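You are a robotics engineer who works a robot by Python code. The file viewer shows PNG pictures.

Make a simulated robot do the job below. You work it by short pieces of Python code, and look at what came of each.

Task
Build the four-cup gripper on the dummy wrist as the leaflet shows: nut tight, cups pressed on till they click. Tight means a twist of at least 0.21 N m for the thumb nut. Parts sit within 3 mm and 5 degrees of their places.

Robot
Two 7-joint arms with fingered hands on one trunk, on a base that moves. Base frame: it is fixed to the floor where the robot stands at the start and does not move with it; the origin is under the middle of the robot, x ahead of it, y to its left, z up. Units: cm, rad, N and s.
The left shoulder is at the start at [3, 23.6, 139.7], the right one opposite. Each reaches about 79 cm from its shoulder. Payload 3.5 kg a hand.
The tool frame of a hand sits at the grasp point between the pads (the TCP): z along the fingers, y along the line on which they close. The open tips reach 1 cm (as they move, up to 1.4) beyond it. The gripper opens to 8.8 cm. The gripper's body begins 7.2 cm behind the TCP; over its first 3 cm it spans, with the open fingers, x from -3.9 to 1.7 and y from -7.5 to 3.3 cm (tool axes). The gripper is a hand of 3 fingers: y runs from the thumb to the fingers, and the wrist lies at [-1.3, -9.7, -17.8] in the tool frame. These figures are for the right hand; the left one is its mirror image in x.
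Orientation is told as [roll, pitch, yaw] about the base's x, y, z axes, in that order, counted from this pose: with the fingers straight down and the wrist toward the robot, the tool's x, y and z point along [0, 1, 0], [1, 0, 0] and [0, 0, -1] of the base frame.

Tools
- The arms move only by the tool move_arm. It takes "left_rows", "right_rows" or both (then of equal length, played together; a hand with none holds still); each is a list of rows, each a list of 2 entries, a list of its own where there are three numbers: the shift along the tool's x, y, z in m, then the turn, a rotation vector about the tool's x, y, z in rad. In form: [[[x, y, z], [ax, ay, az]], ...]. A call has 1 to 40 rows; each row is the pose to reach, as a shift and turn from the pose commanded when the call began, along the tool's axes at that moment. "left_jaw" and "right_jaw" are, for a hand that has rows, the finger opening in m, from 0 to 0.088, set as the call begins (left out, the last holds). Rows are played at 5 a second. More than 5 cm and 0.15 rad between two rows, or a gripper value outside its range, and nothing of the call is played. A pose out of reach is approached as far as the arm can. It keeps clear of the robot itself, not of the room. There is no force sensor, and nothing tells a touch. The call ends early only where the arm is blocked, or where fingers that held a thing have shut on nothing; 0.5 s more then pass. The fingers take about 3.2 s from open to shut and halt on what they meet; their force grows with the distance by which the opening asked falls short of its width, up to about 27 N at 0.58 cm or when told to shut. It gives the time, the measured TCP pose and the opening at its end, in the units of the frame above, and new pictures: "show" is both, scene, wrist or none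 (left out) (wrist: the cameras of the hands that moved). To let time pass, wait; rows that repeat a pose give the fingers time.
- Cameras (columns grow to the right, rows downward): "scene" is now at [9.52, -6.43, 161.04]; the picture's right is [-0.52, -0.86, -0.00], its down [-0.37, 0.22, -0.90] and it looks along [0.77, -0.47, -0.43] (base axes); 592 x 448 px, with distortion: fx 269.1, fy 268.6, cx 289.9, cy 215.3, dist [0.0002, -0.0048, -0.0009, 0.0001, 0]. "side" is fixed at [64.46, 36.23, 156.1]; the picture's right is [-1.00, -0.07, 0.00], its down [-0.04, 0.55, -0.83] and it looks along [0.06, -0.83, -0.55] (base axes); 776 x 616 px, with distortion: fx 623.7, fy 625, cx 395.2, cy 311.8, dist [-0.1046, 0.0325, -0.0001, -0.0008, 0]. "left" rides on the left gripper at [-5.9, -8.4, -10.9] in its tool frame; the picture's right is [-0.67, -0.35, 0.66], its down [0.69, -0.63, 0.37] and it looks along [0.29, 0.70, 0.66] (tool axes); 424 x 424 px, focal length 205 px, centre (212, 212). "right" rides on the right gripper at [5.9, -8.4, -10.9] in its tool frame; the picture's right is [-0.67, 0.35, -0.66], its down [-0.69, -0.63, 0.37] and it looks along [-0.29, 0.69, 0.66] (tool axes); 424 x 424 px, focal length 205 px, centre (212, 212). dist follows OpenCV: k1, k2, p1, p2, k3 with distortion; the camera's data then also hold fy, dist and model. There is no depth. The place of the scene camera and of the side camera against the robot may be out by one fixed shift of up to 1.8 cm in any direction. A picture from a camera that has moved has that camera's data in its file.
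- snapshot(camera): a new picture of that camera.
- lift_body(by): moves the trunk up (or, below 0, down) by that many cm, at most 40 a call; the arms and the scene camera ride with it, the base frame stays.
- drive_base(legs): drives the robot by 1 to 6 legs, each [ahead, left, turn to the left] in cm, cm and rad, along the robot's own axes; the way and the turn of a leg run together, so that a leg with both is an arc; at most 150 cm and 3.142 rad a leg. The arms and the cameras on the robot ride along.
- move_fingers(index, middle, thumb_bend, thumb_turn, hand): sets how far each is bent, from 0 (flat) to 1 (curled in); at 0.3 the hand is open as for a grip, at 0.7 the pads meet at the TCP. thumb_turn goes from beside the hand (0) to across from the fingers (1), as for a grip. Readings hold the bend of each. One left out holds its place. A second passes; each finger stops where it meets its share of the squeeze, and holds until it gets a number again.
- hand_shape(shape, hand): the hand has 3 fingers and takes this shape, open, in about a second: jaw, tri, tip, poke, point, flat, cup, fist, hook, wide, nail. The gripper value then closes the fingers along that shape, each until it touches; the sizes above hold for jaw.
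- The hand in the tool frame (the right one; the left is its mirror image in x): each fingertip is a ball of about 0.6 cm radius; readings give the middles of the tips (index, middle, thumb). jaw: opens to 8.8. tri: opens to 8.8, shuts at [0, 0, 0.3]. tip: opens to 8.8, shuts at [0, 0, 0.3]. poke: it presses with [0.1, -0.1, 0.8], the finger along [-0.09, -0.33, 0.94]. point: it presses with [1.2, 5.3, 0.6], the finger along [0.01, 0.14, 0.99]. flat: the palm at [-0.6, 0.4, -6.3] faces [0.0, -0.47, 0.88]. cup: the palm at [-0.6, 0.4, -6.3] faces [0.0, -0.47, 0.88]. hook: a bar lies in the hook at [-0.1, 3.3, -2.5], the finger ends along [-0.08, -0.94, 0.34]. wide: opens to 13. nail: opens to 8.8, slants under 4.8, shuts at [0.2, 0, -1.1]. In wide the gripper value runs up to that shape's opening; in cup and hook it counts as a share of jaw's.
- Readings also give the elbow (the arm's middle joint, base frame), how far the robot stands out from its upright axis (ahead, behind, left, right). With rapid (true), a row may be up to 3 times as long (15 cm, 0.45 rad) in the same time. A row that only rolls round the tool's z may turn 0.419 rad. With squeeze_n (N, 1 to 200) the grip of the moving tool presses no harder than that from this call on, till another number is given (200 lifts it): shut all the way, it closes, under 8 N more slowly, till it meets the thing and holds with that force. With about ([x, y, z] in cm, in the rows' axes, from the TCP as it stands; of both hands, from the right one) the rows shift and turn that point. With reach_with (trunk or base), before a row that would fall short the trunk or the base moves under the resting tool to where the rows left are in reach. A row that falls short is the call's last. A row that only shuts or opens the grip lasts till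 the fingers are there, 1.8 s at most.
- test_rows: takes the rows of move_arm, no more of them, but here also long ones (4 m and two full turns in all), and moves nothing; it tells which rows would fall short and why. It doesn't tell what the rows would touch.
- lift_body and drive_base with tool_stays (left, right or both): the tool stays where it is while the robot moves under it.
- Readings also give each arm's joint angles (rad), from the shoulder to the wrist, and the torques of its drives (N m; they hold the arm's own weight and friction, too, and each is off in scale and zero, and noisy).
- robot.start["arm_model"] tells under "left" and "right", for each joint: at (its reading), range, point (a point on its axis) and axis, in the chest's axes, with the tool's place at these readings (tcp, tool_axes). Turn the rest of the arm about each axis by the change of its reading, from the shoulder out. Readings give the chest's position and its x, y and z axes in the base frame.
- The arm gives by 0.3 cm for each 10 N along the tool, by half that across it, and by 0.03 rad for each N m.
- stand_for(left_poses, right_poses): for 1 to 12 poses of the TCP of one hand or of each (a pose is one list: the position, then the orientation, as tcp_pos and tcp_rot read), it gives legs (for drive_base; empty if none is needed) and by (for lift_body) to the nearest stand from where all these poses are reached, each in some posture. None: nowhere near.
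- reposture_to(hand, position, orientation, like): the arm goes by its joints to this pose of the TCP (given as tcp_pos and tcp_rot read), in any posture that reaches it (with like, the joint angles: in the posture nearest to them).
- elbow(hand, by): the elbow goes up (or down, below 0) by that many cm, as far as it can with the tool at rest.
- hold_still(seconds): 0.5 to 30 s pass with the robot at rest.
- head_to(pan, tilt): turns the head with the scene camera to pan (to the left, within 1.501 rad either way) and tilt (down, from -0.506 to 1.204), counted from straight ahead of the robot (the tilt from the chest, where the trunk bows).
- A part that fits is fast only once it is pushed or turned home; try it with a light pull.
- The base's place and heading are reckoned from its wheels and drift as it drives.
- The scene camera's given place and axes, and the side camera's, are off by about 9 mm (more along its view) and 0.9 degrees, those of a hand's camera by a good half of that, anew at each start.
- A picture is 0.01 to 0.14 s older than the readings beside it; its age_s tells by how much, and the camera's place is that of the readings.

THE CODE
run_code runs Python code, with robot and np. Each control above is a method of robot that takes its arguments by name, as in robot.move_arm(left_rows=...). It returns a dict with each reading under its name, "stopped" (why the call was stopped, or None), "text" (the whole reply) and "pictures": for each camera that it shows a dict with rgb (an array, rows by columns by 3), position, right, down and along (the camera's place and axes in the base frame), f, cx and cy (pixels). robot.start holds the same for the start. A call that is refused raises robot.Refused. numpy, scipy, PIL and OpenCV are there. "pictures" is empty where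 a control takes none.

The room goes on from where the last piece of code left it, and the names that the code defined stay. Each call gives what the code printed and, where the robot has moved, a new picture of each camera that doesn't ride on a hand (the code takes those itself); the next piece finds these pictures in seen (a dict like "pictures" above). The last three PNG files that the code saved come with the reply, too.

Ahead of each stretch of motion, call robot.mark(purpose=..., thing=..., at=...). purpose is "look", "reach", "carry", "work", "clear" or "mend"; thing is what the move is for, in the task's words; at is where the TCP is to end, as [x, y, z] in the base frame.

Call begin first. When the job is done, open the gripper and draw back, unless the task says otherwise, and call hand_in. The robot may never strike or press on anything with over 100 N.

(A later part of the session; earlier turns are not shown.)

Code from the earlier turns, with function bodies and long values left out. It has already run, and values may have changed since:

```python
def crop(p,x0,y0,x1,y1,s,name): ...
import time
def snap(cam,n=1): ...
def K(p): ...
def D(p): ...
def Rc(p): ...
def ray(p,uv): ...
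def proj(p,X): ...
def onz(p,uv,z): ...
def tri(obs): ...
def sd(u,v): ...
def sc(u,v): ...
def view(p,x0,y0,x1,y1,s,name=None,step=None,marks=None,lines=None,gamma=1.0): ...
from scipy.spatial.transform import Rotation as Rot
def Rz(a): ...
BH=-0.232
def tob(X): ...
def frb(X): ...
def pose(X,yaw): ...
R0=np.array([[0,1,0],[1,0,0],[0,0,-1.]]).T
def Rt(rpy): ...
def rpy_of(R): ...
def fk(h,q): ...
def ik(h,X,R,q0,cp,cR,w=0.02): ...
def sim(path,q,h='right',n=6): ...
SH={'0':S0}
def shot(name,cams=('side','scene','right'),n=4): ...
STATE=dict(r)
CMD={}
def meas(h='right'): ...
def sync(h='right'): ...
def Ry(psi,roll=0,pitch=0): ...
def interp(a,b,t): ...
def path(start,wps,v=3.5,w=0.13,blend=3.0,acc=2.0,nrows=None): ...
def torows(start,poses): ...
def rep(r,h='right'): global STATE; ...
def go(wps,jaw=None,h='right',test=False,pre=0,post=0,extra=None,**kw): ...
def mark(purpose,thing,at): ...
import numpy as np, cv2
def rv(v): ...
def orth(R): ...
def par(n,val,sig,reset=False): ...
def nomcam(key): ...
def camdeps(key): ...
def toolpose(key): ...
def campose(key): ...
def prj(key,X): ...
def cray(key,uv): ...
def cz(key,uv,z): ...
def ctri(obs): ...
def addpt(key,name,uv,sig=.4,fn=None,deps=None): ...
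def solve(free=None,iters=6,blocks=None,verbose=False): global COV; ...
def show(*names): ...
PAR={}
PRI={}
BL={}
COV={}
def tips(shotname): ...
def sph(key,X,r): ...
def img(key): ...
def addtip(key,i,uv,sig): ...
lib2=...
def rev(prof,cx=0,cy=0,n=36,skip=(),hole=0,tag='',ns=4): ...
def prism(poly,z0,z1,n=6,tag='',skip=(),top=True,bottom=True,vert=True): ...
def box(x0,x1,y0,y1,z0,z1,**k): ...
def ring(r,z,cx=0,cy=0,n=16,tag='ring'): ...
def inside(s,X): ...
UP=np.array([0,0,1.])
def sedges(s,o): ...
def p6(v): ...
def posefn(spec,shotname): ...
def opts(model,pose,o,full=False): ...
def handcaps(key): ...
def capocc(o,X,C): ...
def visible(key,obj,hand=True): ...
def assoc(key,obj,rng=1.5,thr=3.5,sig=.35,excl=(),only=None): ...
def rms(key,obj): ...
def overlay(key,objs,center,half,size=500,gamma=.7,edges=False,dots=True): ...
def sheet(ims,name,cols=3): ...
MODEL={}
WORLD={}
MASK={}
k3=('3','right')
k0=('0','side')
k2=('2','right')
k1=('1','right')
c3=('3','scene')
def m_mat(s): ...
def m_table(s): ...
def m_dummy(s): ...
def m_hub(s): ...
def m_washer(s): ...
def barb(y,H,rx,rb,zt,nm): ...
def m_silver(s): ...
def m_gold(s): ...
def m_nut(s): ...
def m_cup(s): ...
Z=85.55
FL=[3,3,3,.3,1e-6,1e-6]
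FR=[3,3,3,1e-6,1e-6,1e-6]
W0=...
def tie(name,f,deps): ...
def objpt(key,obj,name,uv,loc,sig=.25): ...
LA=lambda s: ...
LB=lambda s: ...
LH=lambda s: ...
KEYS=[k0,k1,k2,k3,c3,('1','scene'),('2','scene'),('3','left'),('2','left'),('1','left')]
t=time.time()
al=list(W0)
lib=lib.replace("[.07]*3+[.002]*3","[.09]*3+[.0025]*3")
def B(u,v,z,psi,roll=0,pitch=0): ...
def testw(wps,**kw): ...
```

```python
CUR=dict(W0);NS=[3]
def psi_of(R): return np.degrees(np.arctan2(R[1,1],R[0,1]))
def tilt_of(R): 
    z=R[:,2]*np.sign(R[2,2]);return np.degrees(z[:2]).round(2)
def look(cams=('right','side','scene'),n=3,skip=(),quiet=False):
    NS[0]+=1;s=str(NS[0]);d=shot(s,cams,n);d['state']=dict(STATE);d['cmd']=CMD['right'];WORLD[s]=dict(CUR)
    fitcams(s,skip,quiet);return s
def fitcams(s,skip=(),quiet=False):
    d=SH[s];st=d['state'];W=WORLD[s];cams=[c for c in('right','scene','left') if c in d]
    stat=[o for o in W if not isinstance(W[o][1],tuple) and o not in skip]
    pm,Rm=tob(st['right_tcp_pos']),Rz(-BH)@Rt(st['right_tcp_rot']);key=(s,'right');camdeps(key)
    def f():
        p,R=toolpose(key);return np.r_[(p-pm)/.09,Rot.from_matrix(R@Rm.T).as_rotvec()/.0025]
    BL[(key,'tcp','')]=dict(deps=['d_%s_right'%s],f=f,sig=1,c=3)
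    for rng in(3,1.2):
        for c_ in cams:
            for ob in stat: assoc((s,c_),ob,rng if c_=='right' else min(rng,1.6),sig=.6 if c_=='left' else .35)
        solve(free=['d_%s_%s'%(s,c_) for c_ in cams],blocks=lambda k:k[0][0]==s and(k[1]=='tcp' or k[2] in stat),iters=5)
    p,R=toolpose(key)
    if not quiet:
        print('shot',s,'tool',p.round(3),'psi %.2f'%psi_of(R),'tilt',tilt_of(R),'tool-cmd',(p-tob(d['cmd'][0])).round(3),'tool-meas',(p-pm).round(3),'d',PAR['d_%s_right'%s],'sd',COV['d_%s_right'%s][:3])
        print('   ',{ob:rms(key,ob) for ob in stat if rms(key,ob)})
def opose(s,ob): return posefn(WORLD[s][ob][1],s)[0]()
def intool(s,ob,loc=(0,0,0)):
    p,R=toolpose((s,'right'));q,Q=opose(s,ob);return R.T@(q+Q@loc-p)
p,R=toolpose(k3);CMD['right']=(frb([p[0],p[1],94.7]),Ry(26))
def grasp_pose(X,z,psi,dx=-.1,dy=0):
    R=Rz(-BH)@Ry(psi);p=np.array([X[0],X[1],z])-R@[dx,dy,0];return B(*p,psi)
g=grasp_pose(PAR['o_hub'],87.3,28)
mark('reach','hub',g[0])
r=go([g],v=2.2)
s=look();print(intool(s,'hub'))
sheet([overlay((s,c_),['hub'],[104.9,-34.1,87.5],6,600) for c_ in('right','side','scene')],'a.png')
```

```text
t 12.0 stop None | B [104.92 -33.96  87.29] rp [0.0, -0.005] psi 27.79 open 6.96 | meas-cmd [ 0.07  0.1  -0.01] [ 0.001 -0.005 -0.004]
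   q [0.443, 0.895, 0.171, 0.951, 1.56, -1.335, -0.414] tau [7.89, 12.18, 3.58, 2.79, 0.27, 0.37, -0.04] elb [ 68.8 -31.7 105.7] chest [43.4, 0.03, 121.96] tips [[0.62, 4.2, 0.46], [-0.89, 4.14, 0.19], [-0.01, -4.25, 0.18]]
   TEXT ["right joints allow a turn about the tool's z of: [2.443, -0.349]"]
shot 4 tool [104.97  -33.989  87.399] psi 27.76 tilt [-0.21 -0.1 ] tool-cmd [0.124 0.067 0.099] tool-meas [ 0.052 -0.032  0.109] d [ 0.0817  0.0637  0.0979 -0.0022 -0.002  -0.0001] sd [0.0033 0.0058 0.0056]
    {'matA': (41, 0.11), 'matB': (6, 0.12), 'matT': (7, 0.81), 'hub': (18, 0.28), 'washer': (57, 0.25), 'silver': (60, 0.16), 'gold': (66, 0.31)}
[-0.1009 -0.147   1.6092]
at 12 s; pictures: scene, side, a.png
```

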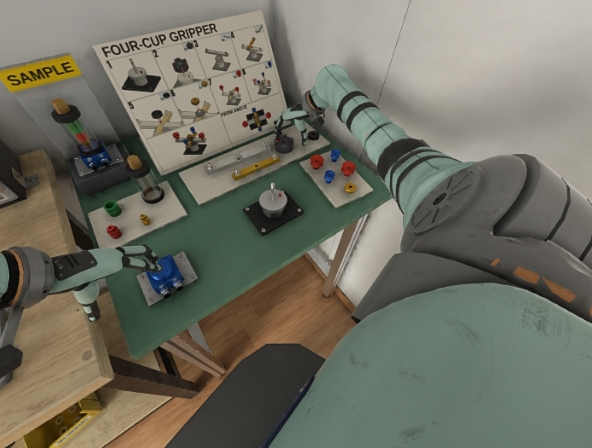

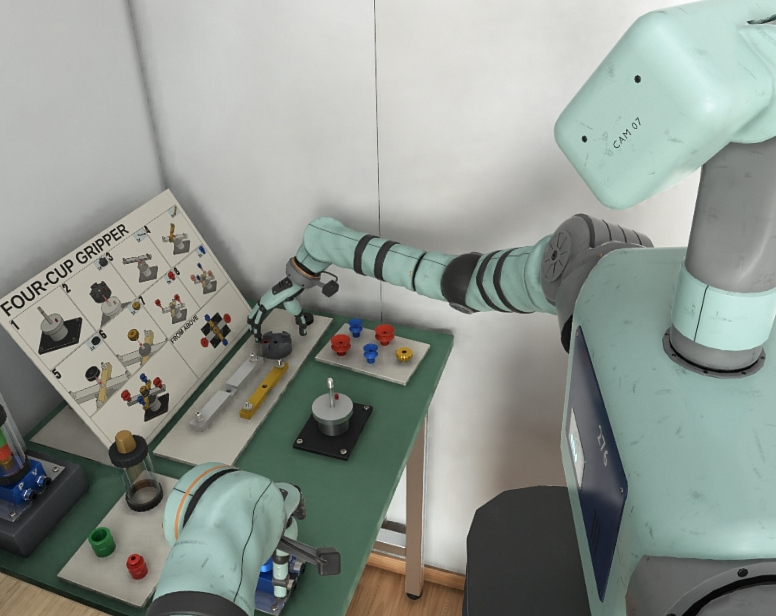

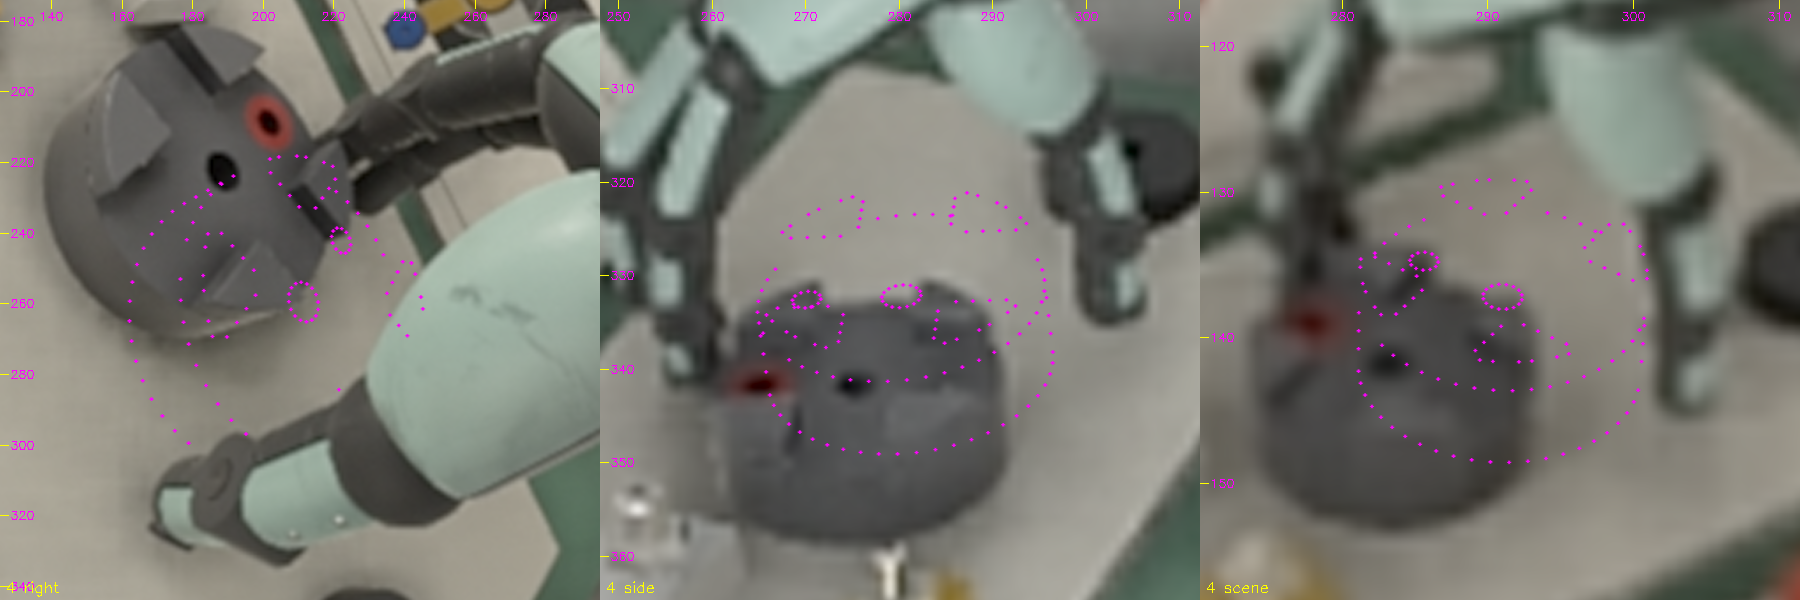

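```python
def newpose(ob,val,free=FL):
    n='o_%s_%d'%(ob,len(PAR));par(n,val,free,True);CUR[ob]=(CUR[ob][0],n);return n
def fitobj(ss,ob,rngs=(3,1.5,1),cams=('right','side','scene'),excl=(),quiet=False):
    ss=[ss] if isinstance(ss,str) else ss
    spec=WORLD[ss[-1]][ob][1];n=spec[1] if isinstance(spec,tuple) else spec
    for rng in rngs:
        for s in ss:
            for c_ in cams:
                if c_ in SH[s]: assoc((s,c_),ob,rng if c_=='right' else min(rng,1.6),sig=.6 if c_=='left' else .35,excl=excl)
        solve(free=[n],blocks=lambda k:k[0][0] in ss,iters=5)
    if not quiet:
        show(n);print('   ',[(s,c_,rms((s,c_),ob)) for s in ss for c_ in cams])
X,e=ctri([(('4','right'),(188.5,223)),(('4','side'),(275,341.7)),(('4','scene'),(283,141.8))]);print(X,e)
Y,e=ctri([(('4','right'),(201.5,208.7)),(('4','side'),(265,341.6)),(('4','scene'),(277.8,139))]);print(Y,e)
n=newpose('hub',[X[0],X[1],85.79,np.arctan2(*(Y-X)[1::-1]),0,0],[3,3,3,.3,.2,.2]);WORLD['4']=dict(CUR);BL.pop((('4','right'),'e','hub'),None);BL.pop((('4','scene'),'e','hub'),None)
fitcams('4',skip=('hub',));fitobj('4','hub');print(intool('4','hub'))
view(SH['4']['right'],0,0,424,424,3,'a.png',20)
sheet([overlay(('4',c_),al,[98,-29,87],17,900) for c_ in('side','scene')],'b.png',2)
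sheet([overlay(('4',c_),['hub'],X,6,600) for c_ in('right','side','scene')],'c.png')
```

```text
[104.4899 -31.1574  87.4919] [ 0.11 -0.08  0.08  0.28  0.37  0.01]
[106.2013 -30.5118  87.6026] [ 0.14 -0.08  0.06  0.28  0.34  0.09]
shot 4 tool [104.97  -33.989  87.398] psi 27.76 tilt [-0.21 -0.1 ] tool-cmd [0.124 0.067 0.098] tool-meas [ 0.051 -0.032  0.108] d [ 0.0814  0.0638  0.0971 -0.0023 -0.0021 -0.0001] sd [0.0033 0.006  0.0057]
    {'matA': (41, 0.11), 'matB': (6, 0.12), 'matT': (7, 0.79), 'washer': (57, 0.25), 'silver': (60, 0.16), 'gold': (67, 0.31)}
o_hub_73 [104.3964 -31.1433  85.8219   0.3287  -0.0048  -0.0012] +- [0.012 0.008 0.012 0.004 0.004 0.003]
    [('4', 'right', (129, 0.22)), ('4', 'side', (121, 0.12)), ('4', 'scene', (110, 0.16))]
[2.7854 0.8113 1.5794]
at 12 s; pictures: a.png, b.png, c.png
```

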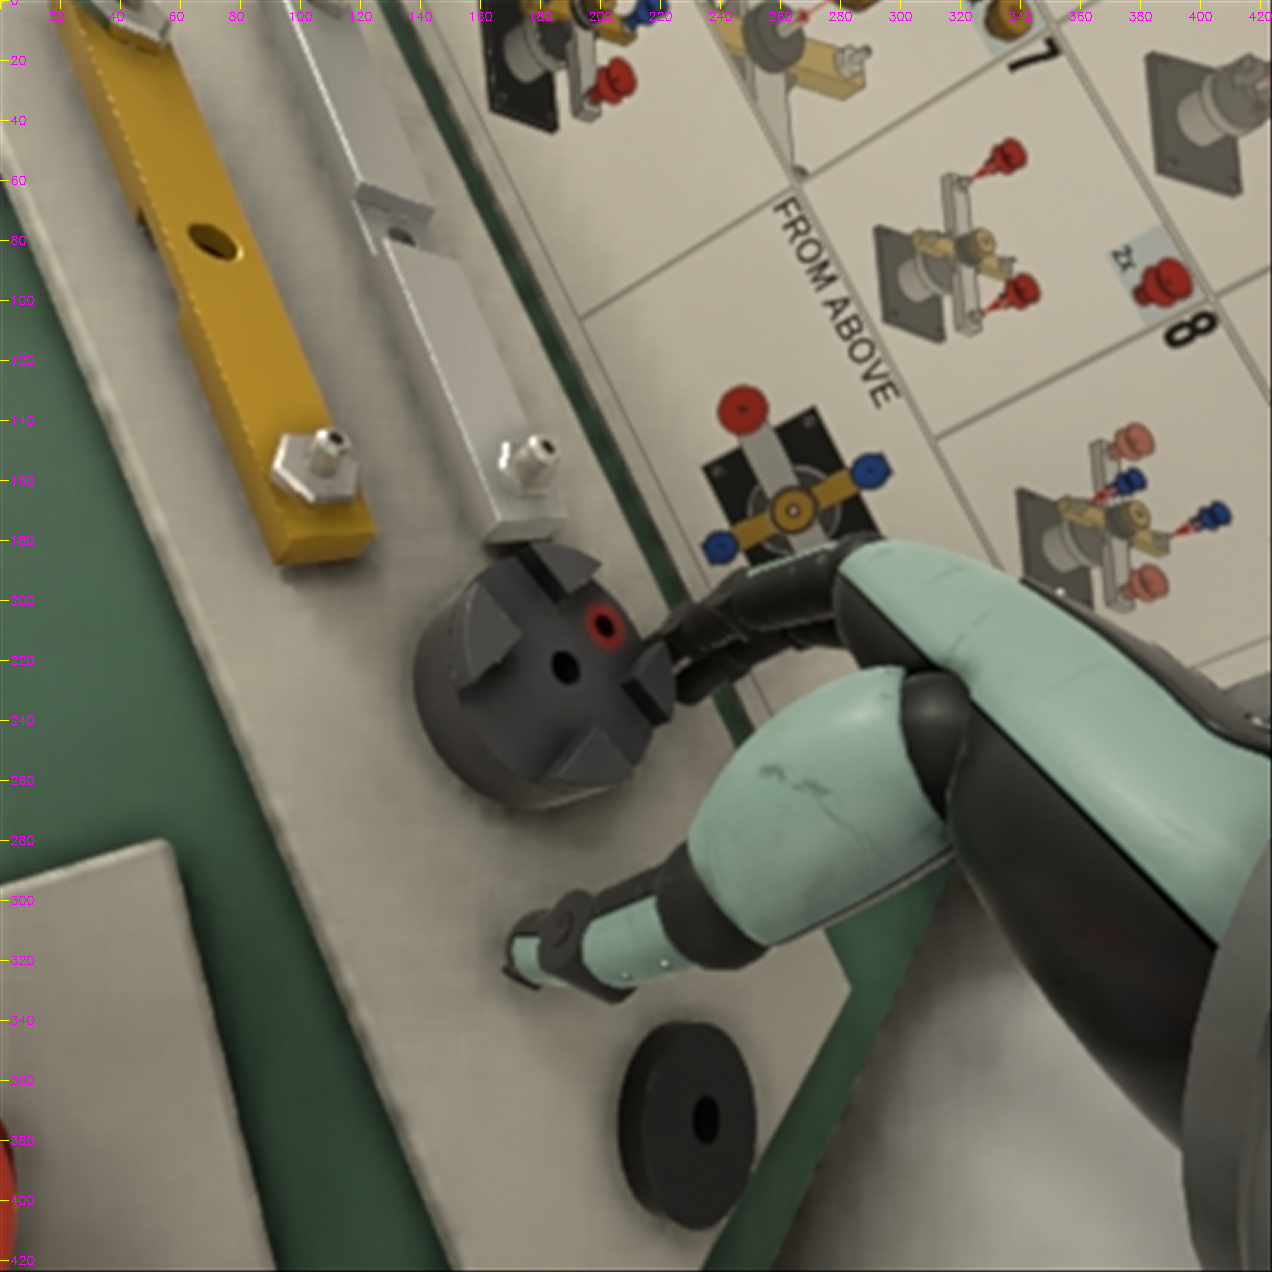

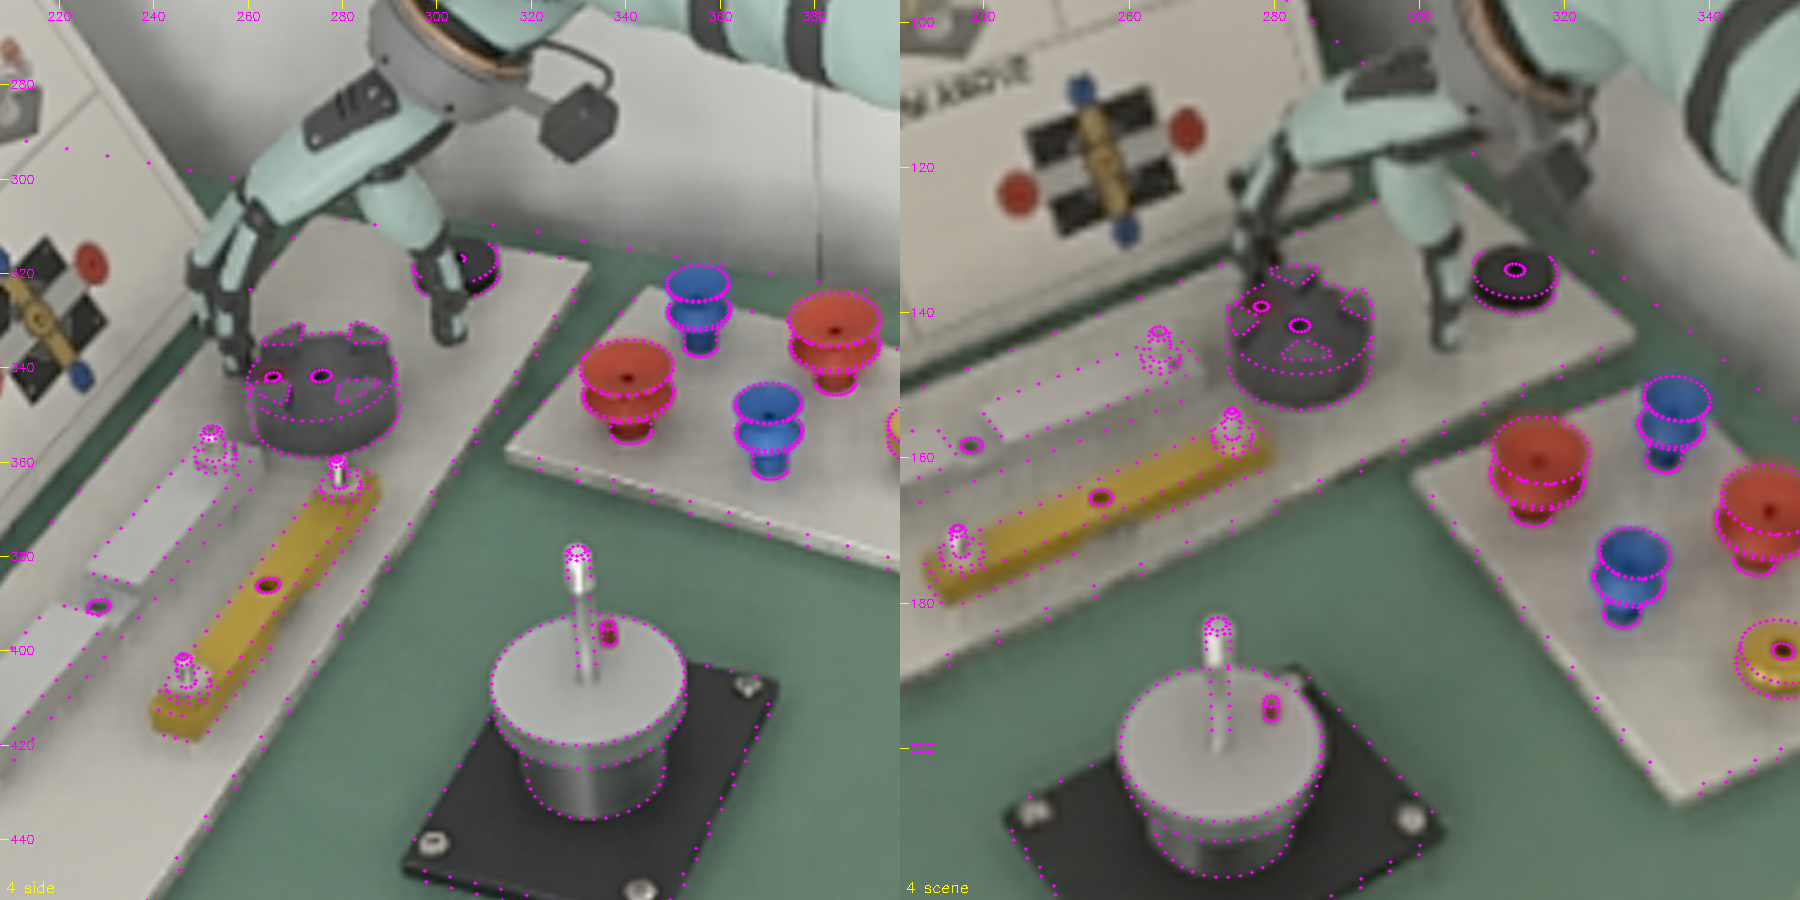

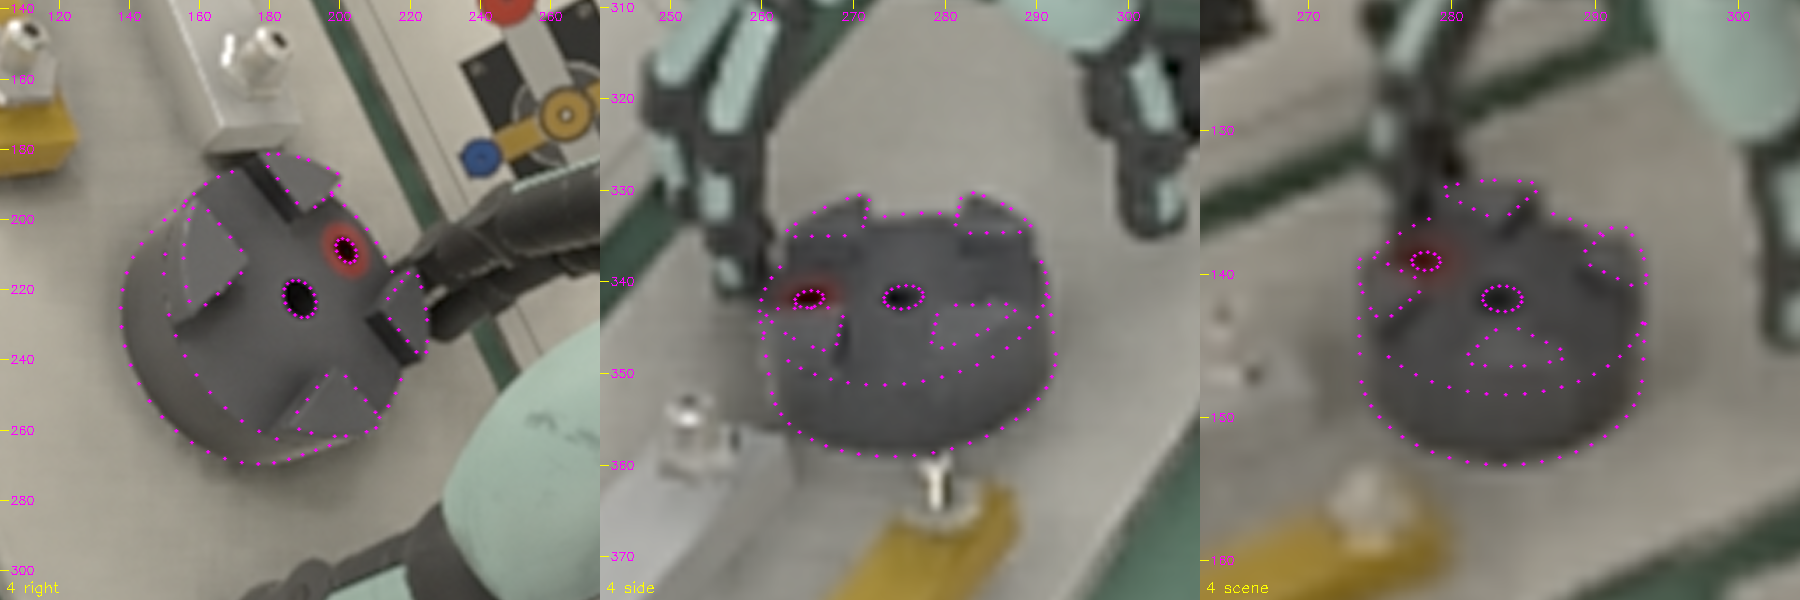

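```python
tie('zhub2',lambda n=n:np.array([(PAR[n][2]-PAR['o_matA'][2])/.005,PAR[n][4]/1e-4,PAR[n][5]/1e-4]),[n,'o_matA'])
def reassoc(rng=1.0):
    for k in [k for k in BL if k[1]=='e']: assoc(k[0],k[2],rng,sig=.6 if k[0][1]=='left' else .35)
solve(iters=3);reassoc();solve(iters=3)
show('m_right','k_right',n,'o_dummy','s_hub','d_4_right');print({ob:rms(('4','right'),ob) for ob in al if rms(('4','right'),ob)})
def toward(s,target):
    p,R=toolpose((s,'right'));p=frb(p);R=Rz(BH)@R;c=SH[s]['cmd']
    return (target[0]+c[0]-p,c[1]@R.T@target[1])
g=grasp_pose(PAR[n],87.3,28);g2=toward('4',g);g2=(g2[0],g[1])
mid=((CMD['right'][0]+g2[0])/2+g[1]@[0,.3,0],g[1])
mark('mend','hub',g[0])
r=go([mid,g2],v=1.4)
s=look();print(intool(s,'hub'))
sheet([overlay((s,c_),['hub'],opose(s,'hub')[0]+[0,0,1.5],6,600) for c_ in('right','side','scene')],'a.png')
```

```text
m_right [ 0.3996  0.3199 -0.0263  0.0014  0.0016 -0.0014] +- [0.061 0.053 0.065 0.002 0.001 0.002]
k_right [-0.0016 -0.6019 -0.2748 -0.0021] +- [0.002 0.321 0.27  0.001]
o_hub_73 [104.4057 -31.1626  85.7381   0.3286  -0.      -0.    ] +- [0.068 0.055 0.073 0.004 0.    0.   ]
o_dummy [ 86.8823 -15.8351  85.1531  -0.0043   0.       0.    ] +- [0.058 0.058 0.075 0.003 0.    0.   ]
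s_hub [2.8784 1.778  2.4635 1.2197 0.9321 0.3977 1.9054 0.2918] +- [0.007 0.014 0.013 0.006 0.006 0.008 0.015 0.011]
d_4_right [ 0.048   0.0401  0.0554 -0.0016 -0.0017 -0.0001] +- [0.044 0.043 0.045 0.001 0.001 0.001]
{'matA': (40, 0.1), 'matB': (6, 0.11), 'matT': (6, 0.61), 'hub': (130, 0.16), 'washer': (56, 0.23), 'silver': (59, 0.14), 'gold': (66, 0.22)}
t 13.0 stop None | B [104.43 -31.07  87.34] rp [-0.003, 0.0] psi 27.73 open 6.96 | meas-cmd [0.16 0.05 0.1 ] [-0.003 -0.001 -0.005]
   q [0.386, 0.876, 0.145, 1.103, 1.517, -1.319, -0.29] tau [8.52, 11.22, 4.39, 2.29, 0.37, 0.21, -0.12] elb [ 67.7 -31.6 105.1] chest [43.38, 0.04, 121.96] tips [[0.62, 4.2, 0.46], [-0.89, 4.14, 0.19], [-0.01, -4.25, 0.18]]
   TEXT ["right joints allow a turn about the tool's z of: [2.618, -0.524]"]
shot 5 tool [104.367 -31.102  87.297] psi 27.72 tilt [-0.21  0.07] tool-cmd [0.099 0.015 0.053] tool-meas [-0.065 -0.031 -0.043] d [ 0.1231  0.0464  0.1031  0.0008 -0.0007 -0.001 ] sd [0.0038 0.0043 0.0049]
    {'matA': (42, 0.12), 'matB': (4, 0.3), 'matT': (7, 0.76), 'hub': (100, 0.19), 'washer': (43, 0.26), 'silver': (70, 0.14), 'gold': (68, 0.25)}
[-0.0673  0.0018  1.5588]
at 13 s; pictures: scene, side, a.png
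```

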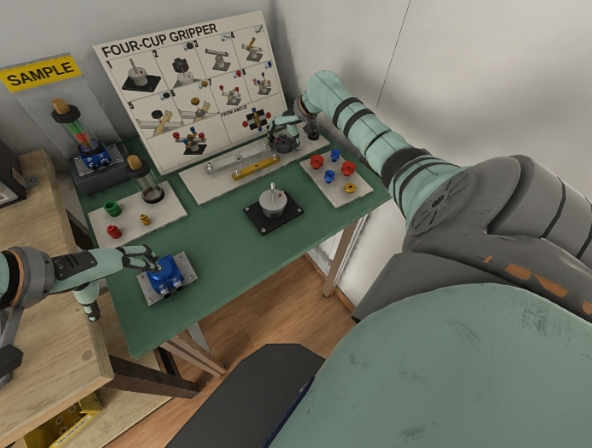

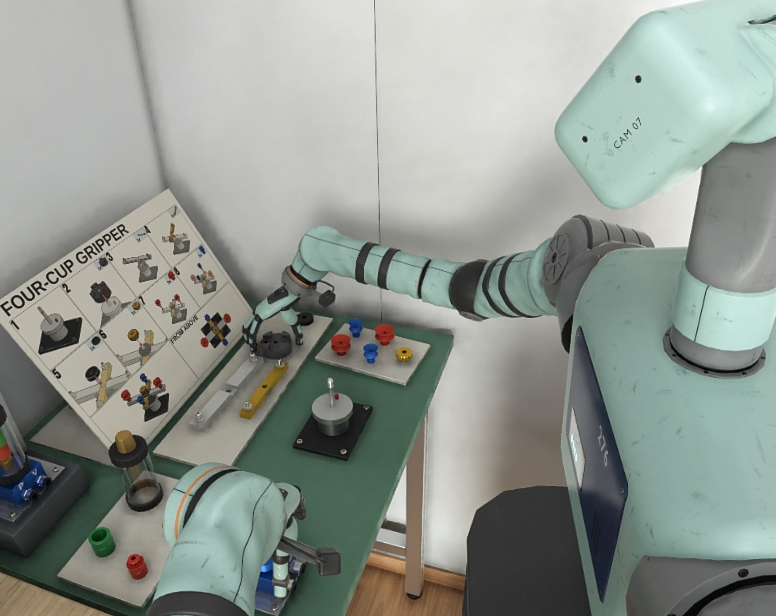

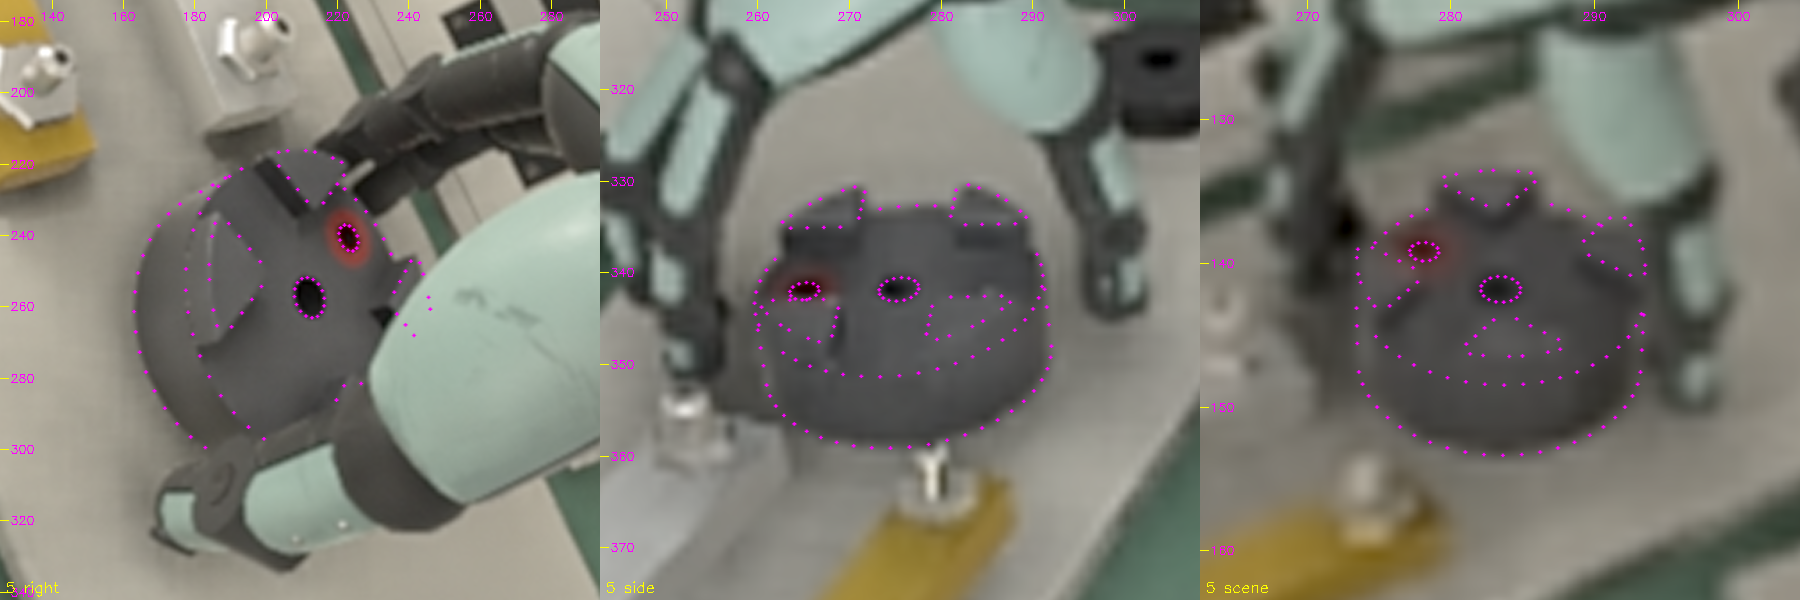

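```python
def hold(s,ob,sig=(.3,.3,.3,.1,.1,.1)):
    p,R=toolpose((s,'right'));R=R@R0.T;q,Q=opose(s,ob);l=R.T@(q-p);L=R.T@Q
    z=L[:,2];ax=np.cross(UP,z);Y=rv(ax).T@L
    n='h_%s_%d'%(ob,len(PAR));sig=list(sig)
    if CUR[ob][0] in('washer','nut','red','blue'): sig[3]=1e-6
    par(n,[*l,np.arctan2(Y[1,0],Y[0,0]),ax[0],ax[1]],sig,True)
    CUR[ob]=(CUR[ob][0],('held',n));WORLD[s][ob]=CUR[ob];return n
def yaw_of(Q): return np.degrees(np.arctan2(Q[1,0],Q[0,0]))
def tell(s,ob):
    q,Q=opose(s,ob);print(ob,'at',q.round(3),'yaw %.2f'%yaw_of(Q),'tilt',tilt_of(Q),'in tool',intool(s,ob).round(3))
def pics(s,objs,c=None,half=6,name='a.png',size=600,**k):
    if c is None: c=opose(s,objs[0])[0]+[0,0,1]
    cams=[c_ for c_ in('right','side','scene','left') if c_ in SH[s]]
    sheet([overlay((s,c_),objs,c,half,size,**k) for c_ in cams],name,2 if len(cams)==4 else 3)
mark('reach','hub',CMD['right'][0])
r=go([],jaw=0,pre=1,extra=dict(squeeze_n=14))
s=look(skip=('hub',));hold(s,'hub');fitobj(s,'hub');tell(s,'hub');pics(s,['hub'])
```

```text
t 14.6 stop None | B [104.4  -31.03  87.33] rp [-0.001, -0.002] psi 27.79 open 5.2 | meas-cmd [0.13 0.09 0.09] [-0.    -0.002 -0.004]
   q [0.384, 0.876, 0.145, 1.105, 1.518, -1.321, -0.29] tau [8.36, 11.73, 4.13, 2.31, 0.29, 0.3, -0.08] elb [ 67.7 -31.6 105.1] chest [43.38, 0.04, 121.96] tips [[0.56, 3.11, 0.47], [-1.03, 3.26, 0.28], [0.0, -3.19, 0.35]]
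   TEXT ["right joints allow a turn about the tool's z of: [2.618, -0.524]"]
shot 6 tool [104.322 -31.041  87.275] psi 27.73 tilt [-0.25 -0.05] tool-cmd [0.054 0.077 0.032] tool-meas [-0.078 -0.014 -0.055] d [ 0.1064  0.068   0.0882  0.0011 -0.0017 -0.0013] sd [0.0039 0.0059 0.0054]
    {'matA': (43, 0.13), 'matB': (4, 0.28), 'matT': (5, 0.66), 'washer': (42, 0.3), 'silver': (71, 0.16), 'gold': (68, 0.23)}
h_hub_78 [ 0.0381 -0.1351 -1.5398 -0.161  -0.0019  0.0036] +- [0.017 0.013 0.017 0.005 0.005 0.005]
    [('6', 'right', (87, 0.18)), ('6', 'side', (112, 0.16)), ('6', 'scene', (97, 0.13))]
hub at [104.426 -31.141  85.736] yaw 18.51 tilt [-0.12  0.14] in tool [-0.135  0.038  1.54 ]
at 15 s; pictures: scene, side, a.png
```

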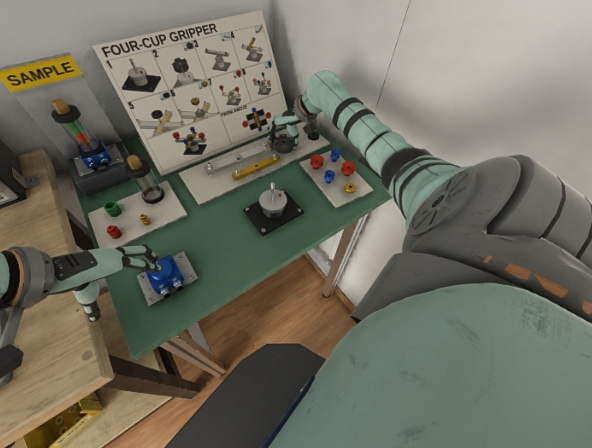

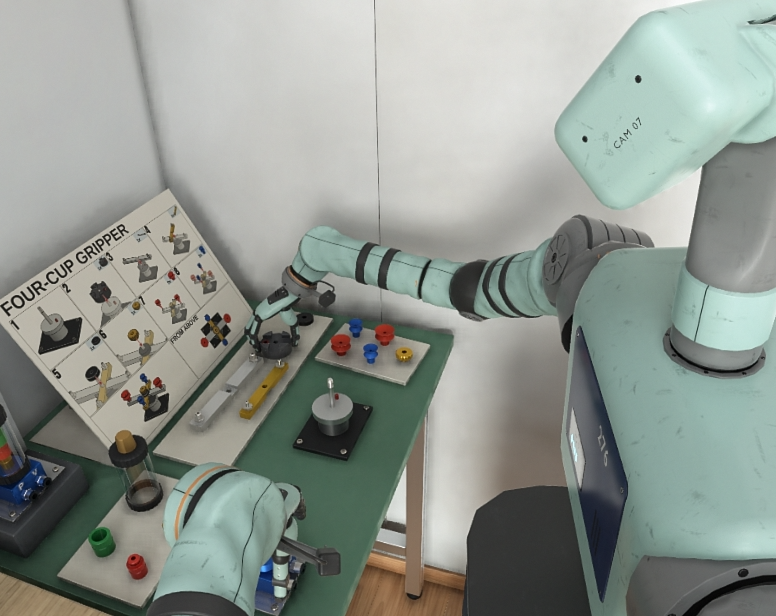

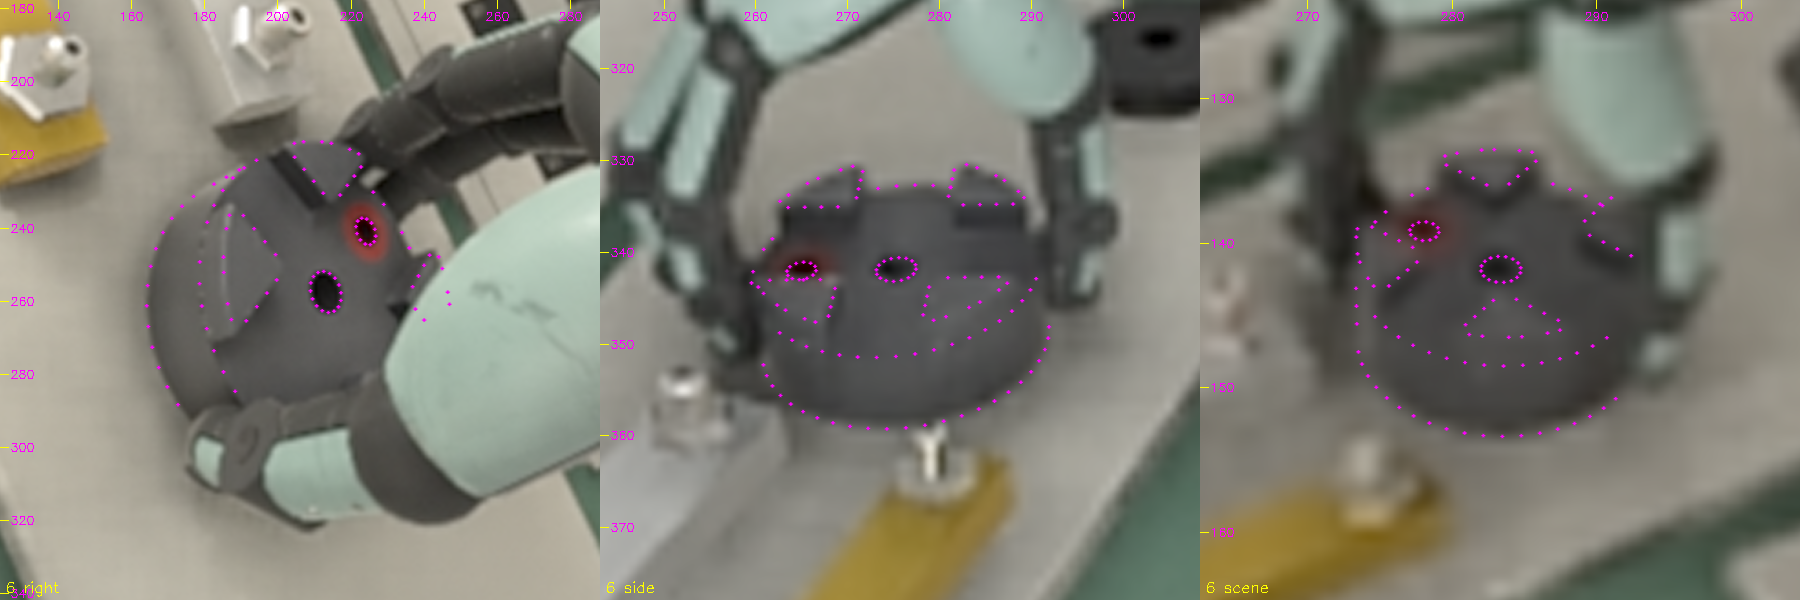

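```python
def tool_for(ob,X,yaw=None,psi=None,level=1.0,Q=None):
    q,L=p6(PAR[CUR[ob][1][1]]*[1,1,1,1,level,level])
    if Q is None:
        if yaw is None: yaw=psi+np.degrees(PAR[CUR[ob][1][1]][3])
        Q=Rz(np.radians(yaw))
    R=Q@L.T;p=np.asarray(X,float)-R@q
    return (frb(p),Rz(BH)@R@R0)
def up(pose,dz): return (pose[0]+[0,0,dz],pose[1])
def stud(z): return np.array([*PAR['o_dummy'][:2],z])
def ZF(): return PAR['o_dummy'][2]+PAR['s_dummy'][6]
def ZT(): return PAR['o_dummy'][2]+PAR['s_dummy'][10]
def DY(): return np.degrees(PAR['o_dummy'][3])
T=tool_for('hub',stud(ZT()+.7),yaw=DY()-90,level=0)
wps=[up(CMD['right'],8),(frb([92,-20,100]),Ry(-48)),up(T,1.6),T]
mark('carry','hub',up(T,ZF()-ZT()-.7)[0])
t=go(wps,test=True,blend=[4,4,.8,0],acc=3)
if 'every row' in t:
    r=go(wps,blend=[4,4,.8,0],acc=3)
    s=look(('right','side','scene','left'));tell(s,'hub');hold(s,'hub');fitobj(s,'hub');tell(s,'hub');print(stud(ZT()),DY())
    pics(s,['hub','dummy'],stud(93),9,size=750)
```

```text
20 rows: every row is in reach
right fingertips at the last pose, as now bent (base frame): [[81.4, -38.5, 97.0], [79.8, -38.4, 97.0], [81.3, -32.1, 97.0]]
t 20.3 stop None | B [ 87.04 -15.74  97.32] rp [-0.002, -0.001] psi -81.25 open 4.93 | meas-cmd [ 0.03  0.04 -0.16] [-0.001  0.002 -0.004]
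   q [0.485, -0.194, 0.337, 2.15, 0.148, -2.831, 2.023] tau [7.78, 0.4, -1.56, 2.22, -0.16, -0.05, -0.09] elb [63.6 -3.1 95.3] chest [43.48, 0.09, 121.8] tips [[0.52, 3.13, 0.27], [-0.9, 3.29, 0.28], [-0.01, -3.23, 0.21]]
   TEXT ["right joints allow a turn about the tool's z of: [0.0, -6.283]"]
shot 7 tool [ 86.911 -15.713  97.489] psi -81.25 tilt [0.31 0.03] tool-cmd [-0.099  0.063  0.008] tool-meas [-0.13   0.026  0.169] d [-0.2466  0.0399  0.1634 -0.0007  0.0038 -0.0027] sd [0.0106 0.0085 0.0154]
    {'matA': (42, 0.23), 'matB': (29, 0.33), 'matT': (19, 0.75), 'dummy': (65, 0.25), 'washer': (55, 0.41), 'silver': (51, 0.16), 'gold': (67, 0.17), 'r1': (70, 0.34), 'r2': (43, 0.2), 'b1': (54, 0.25), 'b2': (53, 0.34)}
hub at [ 86.775 -15.772  95.95 ] yaw -90.47 tilt [ 0.46 -0.16] in tool [-0.135  0.038  1.54 ]
h_hub_82 [ 0.0481 -0.2151 -1.5567 -0.1579 -0.0218  0.0055] +- [0.024 0.013 0.022 0.004 0.006 0.007]
    [('7', 'right', (83, 0.15)), ('7', 'side', (12, 0.23)), ('7', 'scene', (38, 0.24))]
hub at [ 86.697 -15.794  95.934] yaw -90.30 tilt [ 1.6  -0.09] in tool [-0.215  0.048  1.557]
[ 86.8823 -15.8351  95.2411] -0.24522477088739705
at 20 s; pictures: scene, side, a.png
```

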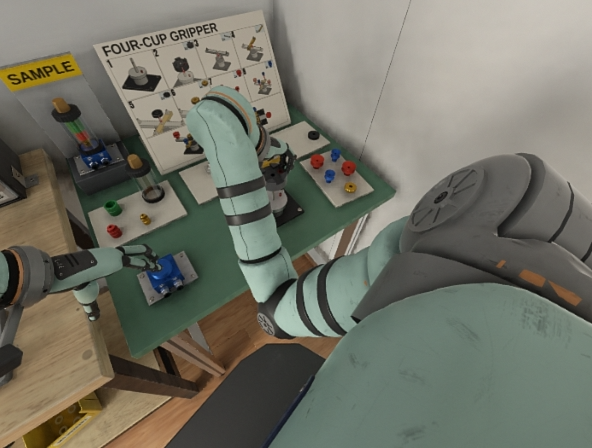

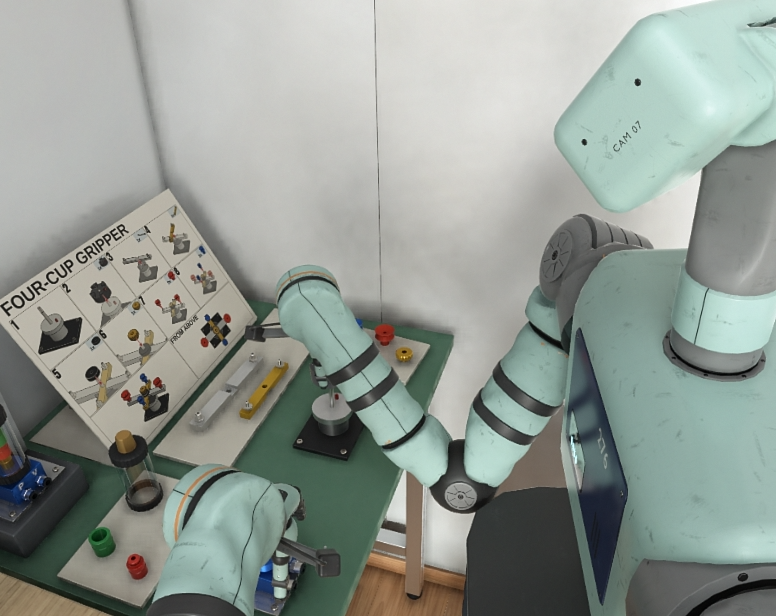

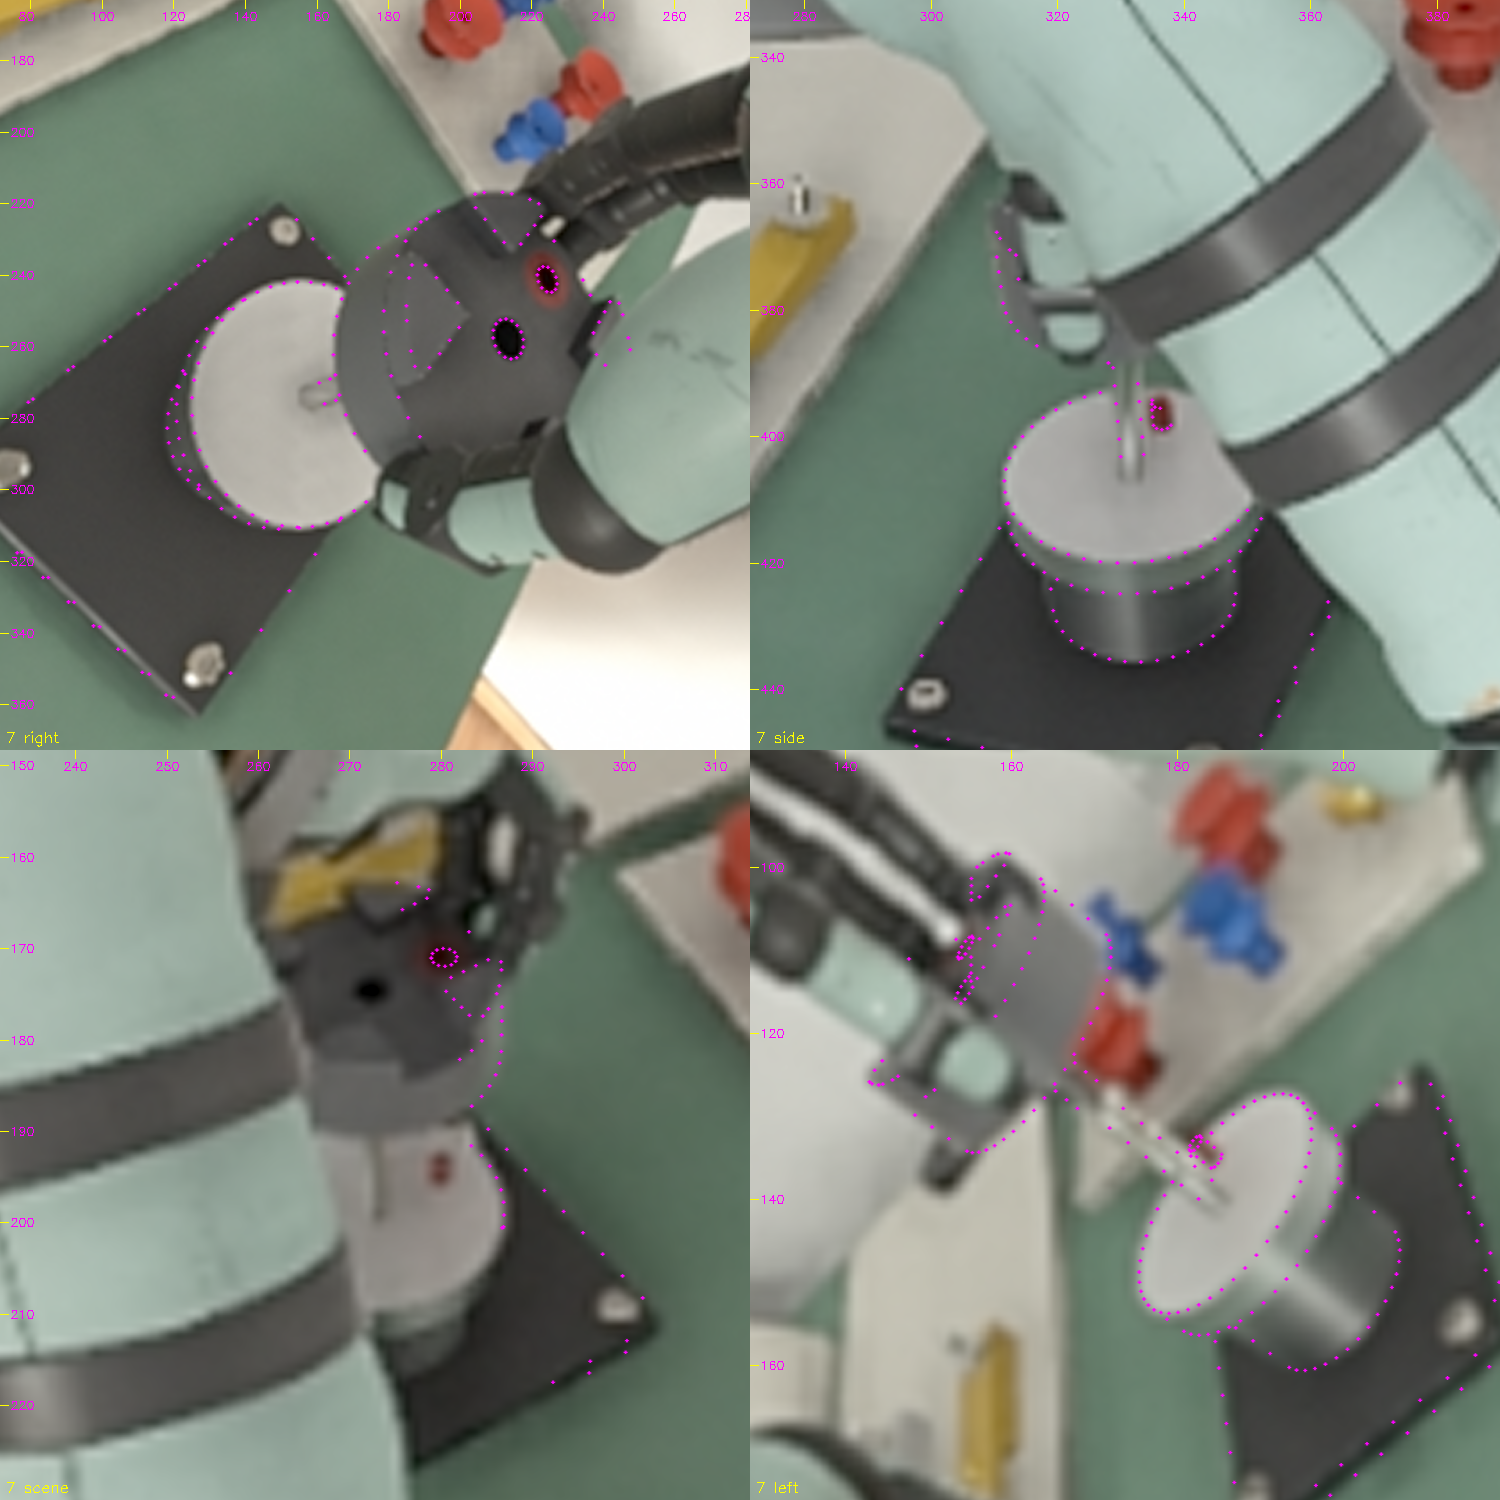

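```python
lib2=lib2.replace("tob(st['right_elbow']),5)","tob(st['right_elbow']),3.9)").replace("([.3,-1.9,-7.6],tm,1.15)","([.3,-1.7,-7.6],tm,1.3)");exec(lib2)
for k in [k for k in BL if k[1]=='e' and k[2]=='matT' and k[0][1]=='right']: BL.pop(k)
for d in list(WORLD.values()): pass
assoc(('7','left'),'hub',1.2,sig=.6)
t=time.time()
solve(iters=3);reassoc(1.1);solve(iters=4);print(time.time()-t)
show('m_right','k_right','m_left','k_left','o_dummy','s_dummy','s_hub',*[n for n in PAR if n.startswith('d_') and 'right' in n],CUR['hub'][1][1])
tell('6','hub');tell('7','hub');print(stud(ZT()))
print({ob:rms(('7','right'),ob) for ob in al if rms(('7','right'),ob)})
pics('7',['hub','dummy'],stud(95),5.5,size=750)
view(SH['7']['right'],0,0,424,424,3,'b.png',20)
sheet([view(SH[s_]['right'],150,200,260,330,6,gamma=.6,step=10) for s_ in '67'],'c.png',2)
```

```text
25.514344930648804
m_right [ 0.3402  0.3643  0.0154  0.0029  0.0013 -0.0009] +- [0.044 0.039 0.052 0.001 0.001 0.002]
k_right [-0.0022 -0.8832  0.0126 -0.0017] +- [0.001 0.259 0.189 0.001]
m_left [-0.1599 -0.4    -0.1007  0.0047  0.0019 -0.0003] +- [0.105 0.105 0.094 0.002 0.002 0.002]
k_left [-0.0011 -0.7324 -0.8055 -0.0005] +- [0.002 0.317 0.31  0.001]
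o_dummy [ 86.9472 -15.8929  85.072   -0.0043   0.       0.    ] +- [0.038 0.042 0.057 0.002 0.    0.   ]
s_dummy [ 4.4915  5.9814  0.5089  2.3     3.683   3.1788  4.6821  0.28    8.7     0.4056 10.0679  0.2334  1.9098  0.6937] +- [0.01  0.012 0.023 0.    0.023 0.006 0.019 0.    0.    0.014 0.047 0.014 0.012 0.057]
s_hub [2.8843 1.7734 2.4581 1.2339 0.9319 0.4002 1.9103 0.2995] +- [0.006 0.009 0.01  0.005 0.005 0.005 0.011 0.007]
d_1_right [-0.0781  0.071  -0.0399 -0.0026  0.0013 -0.0004] +- [0.041 0.038 0.041 0.001 0.001 0.001]
d_2_right [ 0.1168 -0.0249 -0.1166  0.002   0.0021  0.0014] +- [0.048 0.039 0.044 0.001 0.002 0.001]
d_3_right [ 0.0015 -0.0712 -0.0551  0.0012  0.0002 -0.0001] +- [0.033 0.032 0.029 0.001 0.001 0.001]
d_4_right [ 0.0431  0.0229  0.0224 -0.0014 -0.001   0.0003] +- [0.032 0.031 0.03  0.001 0.001 0.001]
d_5_right [ 0.1198  0.0321  0.0646  0.001  -0.0001 -0.0008] +- [0.03  0.03  0.03  0.001 0.001 0.001]
d_6_right [ 0.101   0.0524  0.0518  0.0016 -0.0009 -0.0008] +- [0.03  0.03  0.03  0.001 0.001 0.001]
d_7_right [-0.1396  0.0249  0.1034  0.0002  0.0022 -0.0014] +- [0.05  0.044 0.032 0.001 0.001 0.001]
h_hub_82 [ 0.0785 -0.267  -1.5687 -0.1551 -0.0159  0.0049] +- [0.04  0.039 0.05  0.005 0.006 0.006]
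hub at [104.501 -31.192  85.655] yaw 18.60 tilt [-0.02 -0.1 ] in tool [-0.205  0.094  1.584]
hub at [ 86.76  -15.846  95.862] yaw -90.06 tilt [ 1.17 -0.16] in tool [-0.267  0.079  1.569]
[ 86.9472 -15.8929  95.1399]
{'matA': (39, 0.18), 'matB': (29, 0.27), 'dummy': (67, 0.2), 'hub': (84, 0.12), 'washer': (55, 0.34), 'silver': (49, 0.12), 'gold': (67, 0.16), 'r1': (71, 0.27), 'r2': (43, 0.17), 'b1': (54, 0.28), 'b2': (55, 0.31)}
at 20 s; pictures: a.png, b.png, c.png
```

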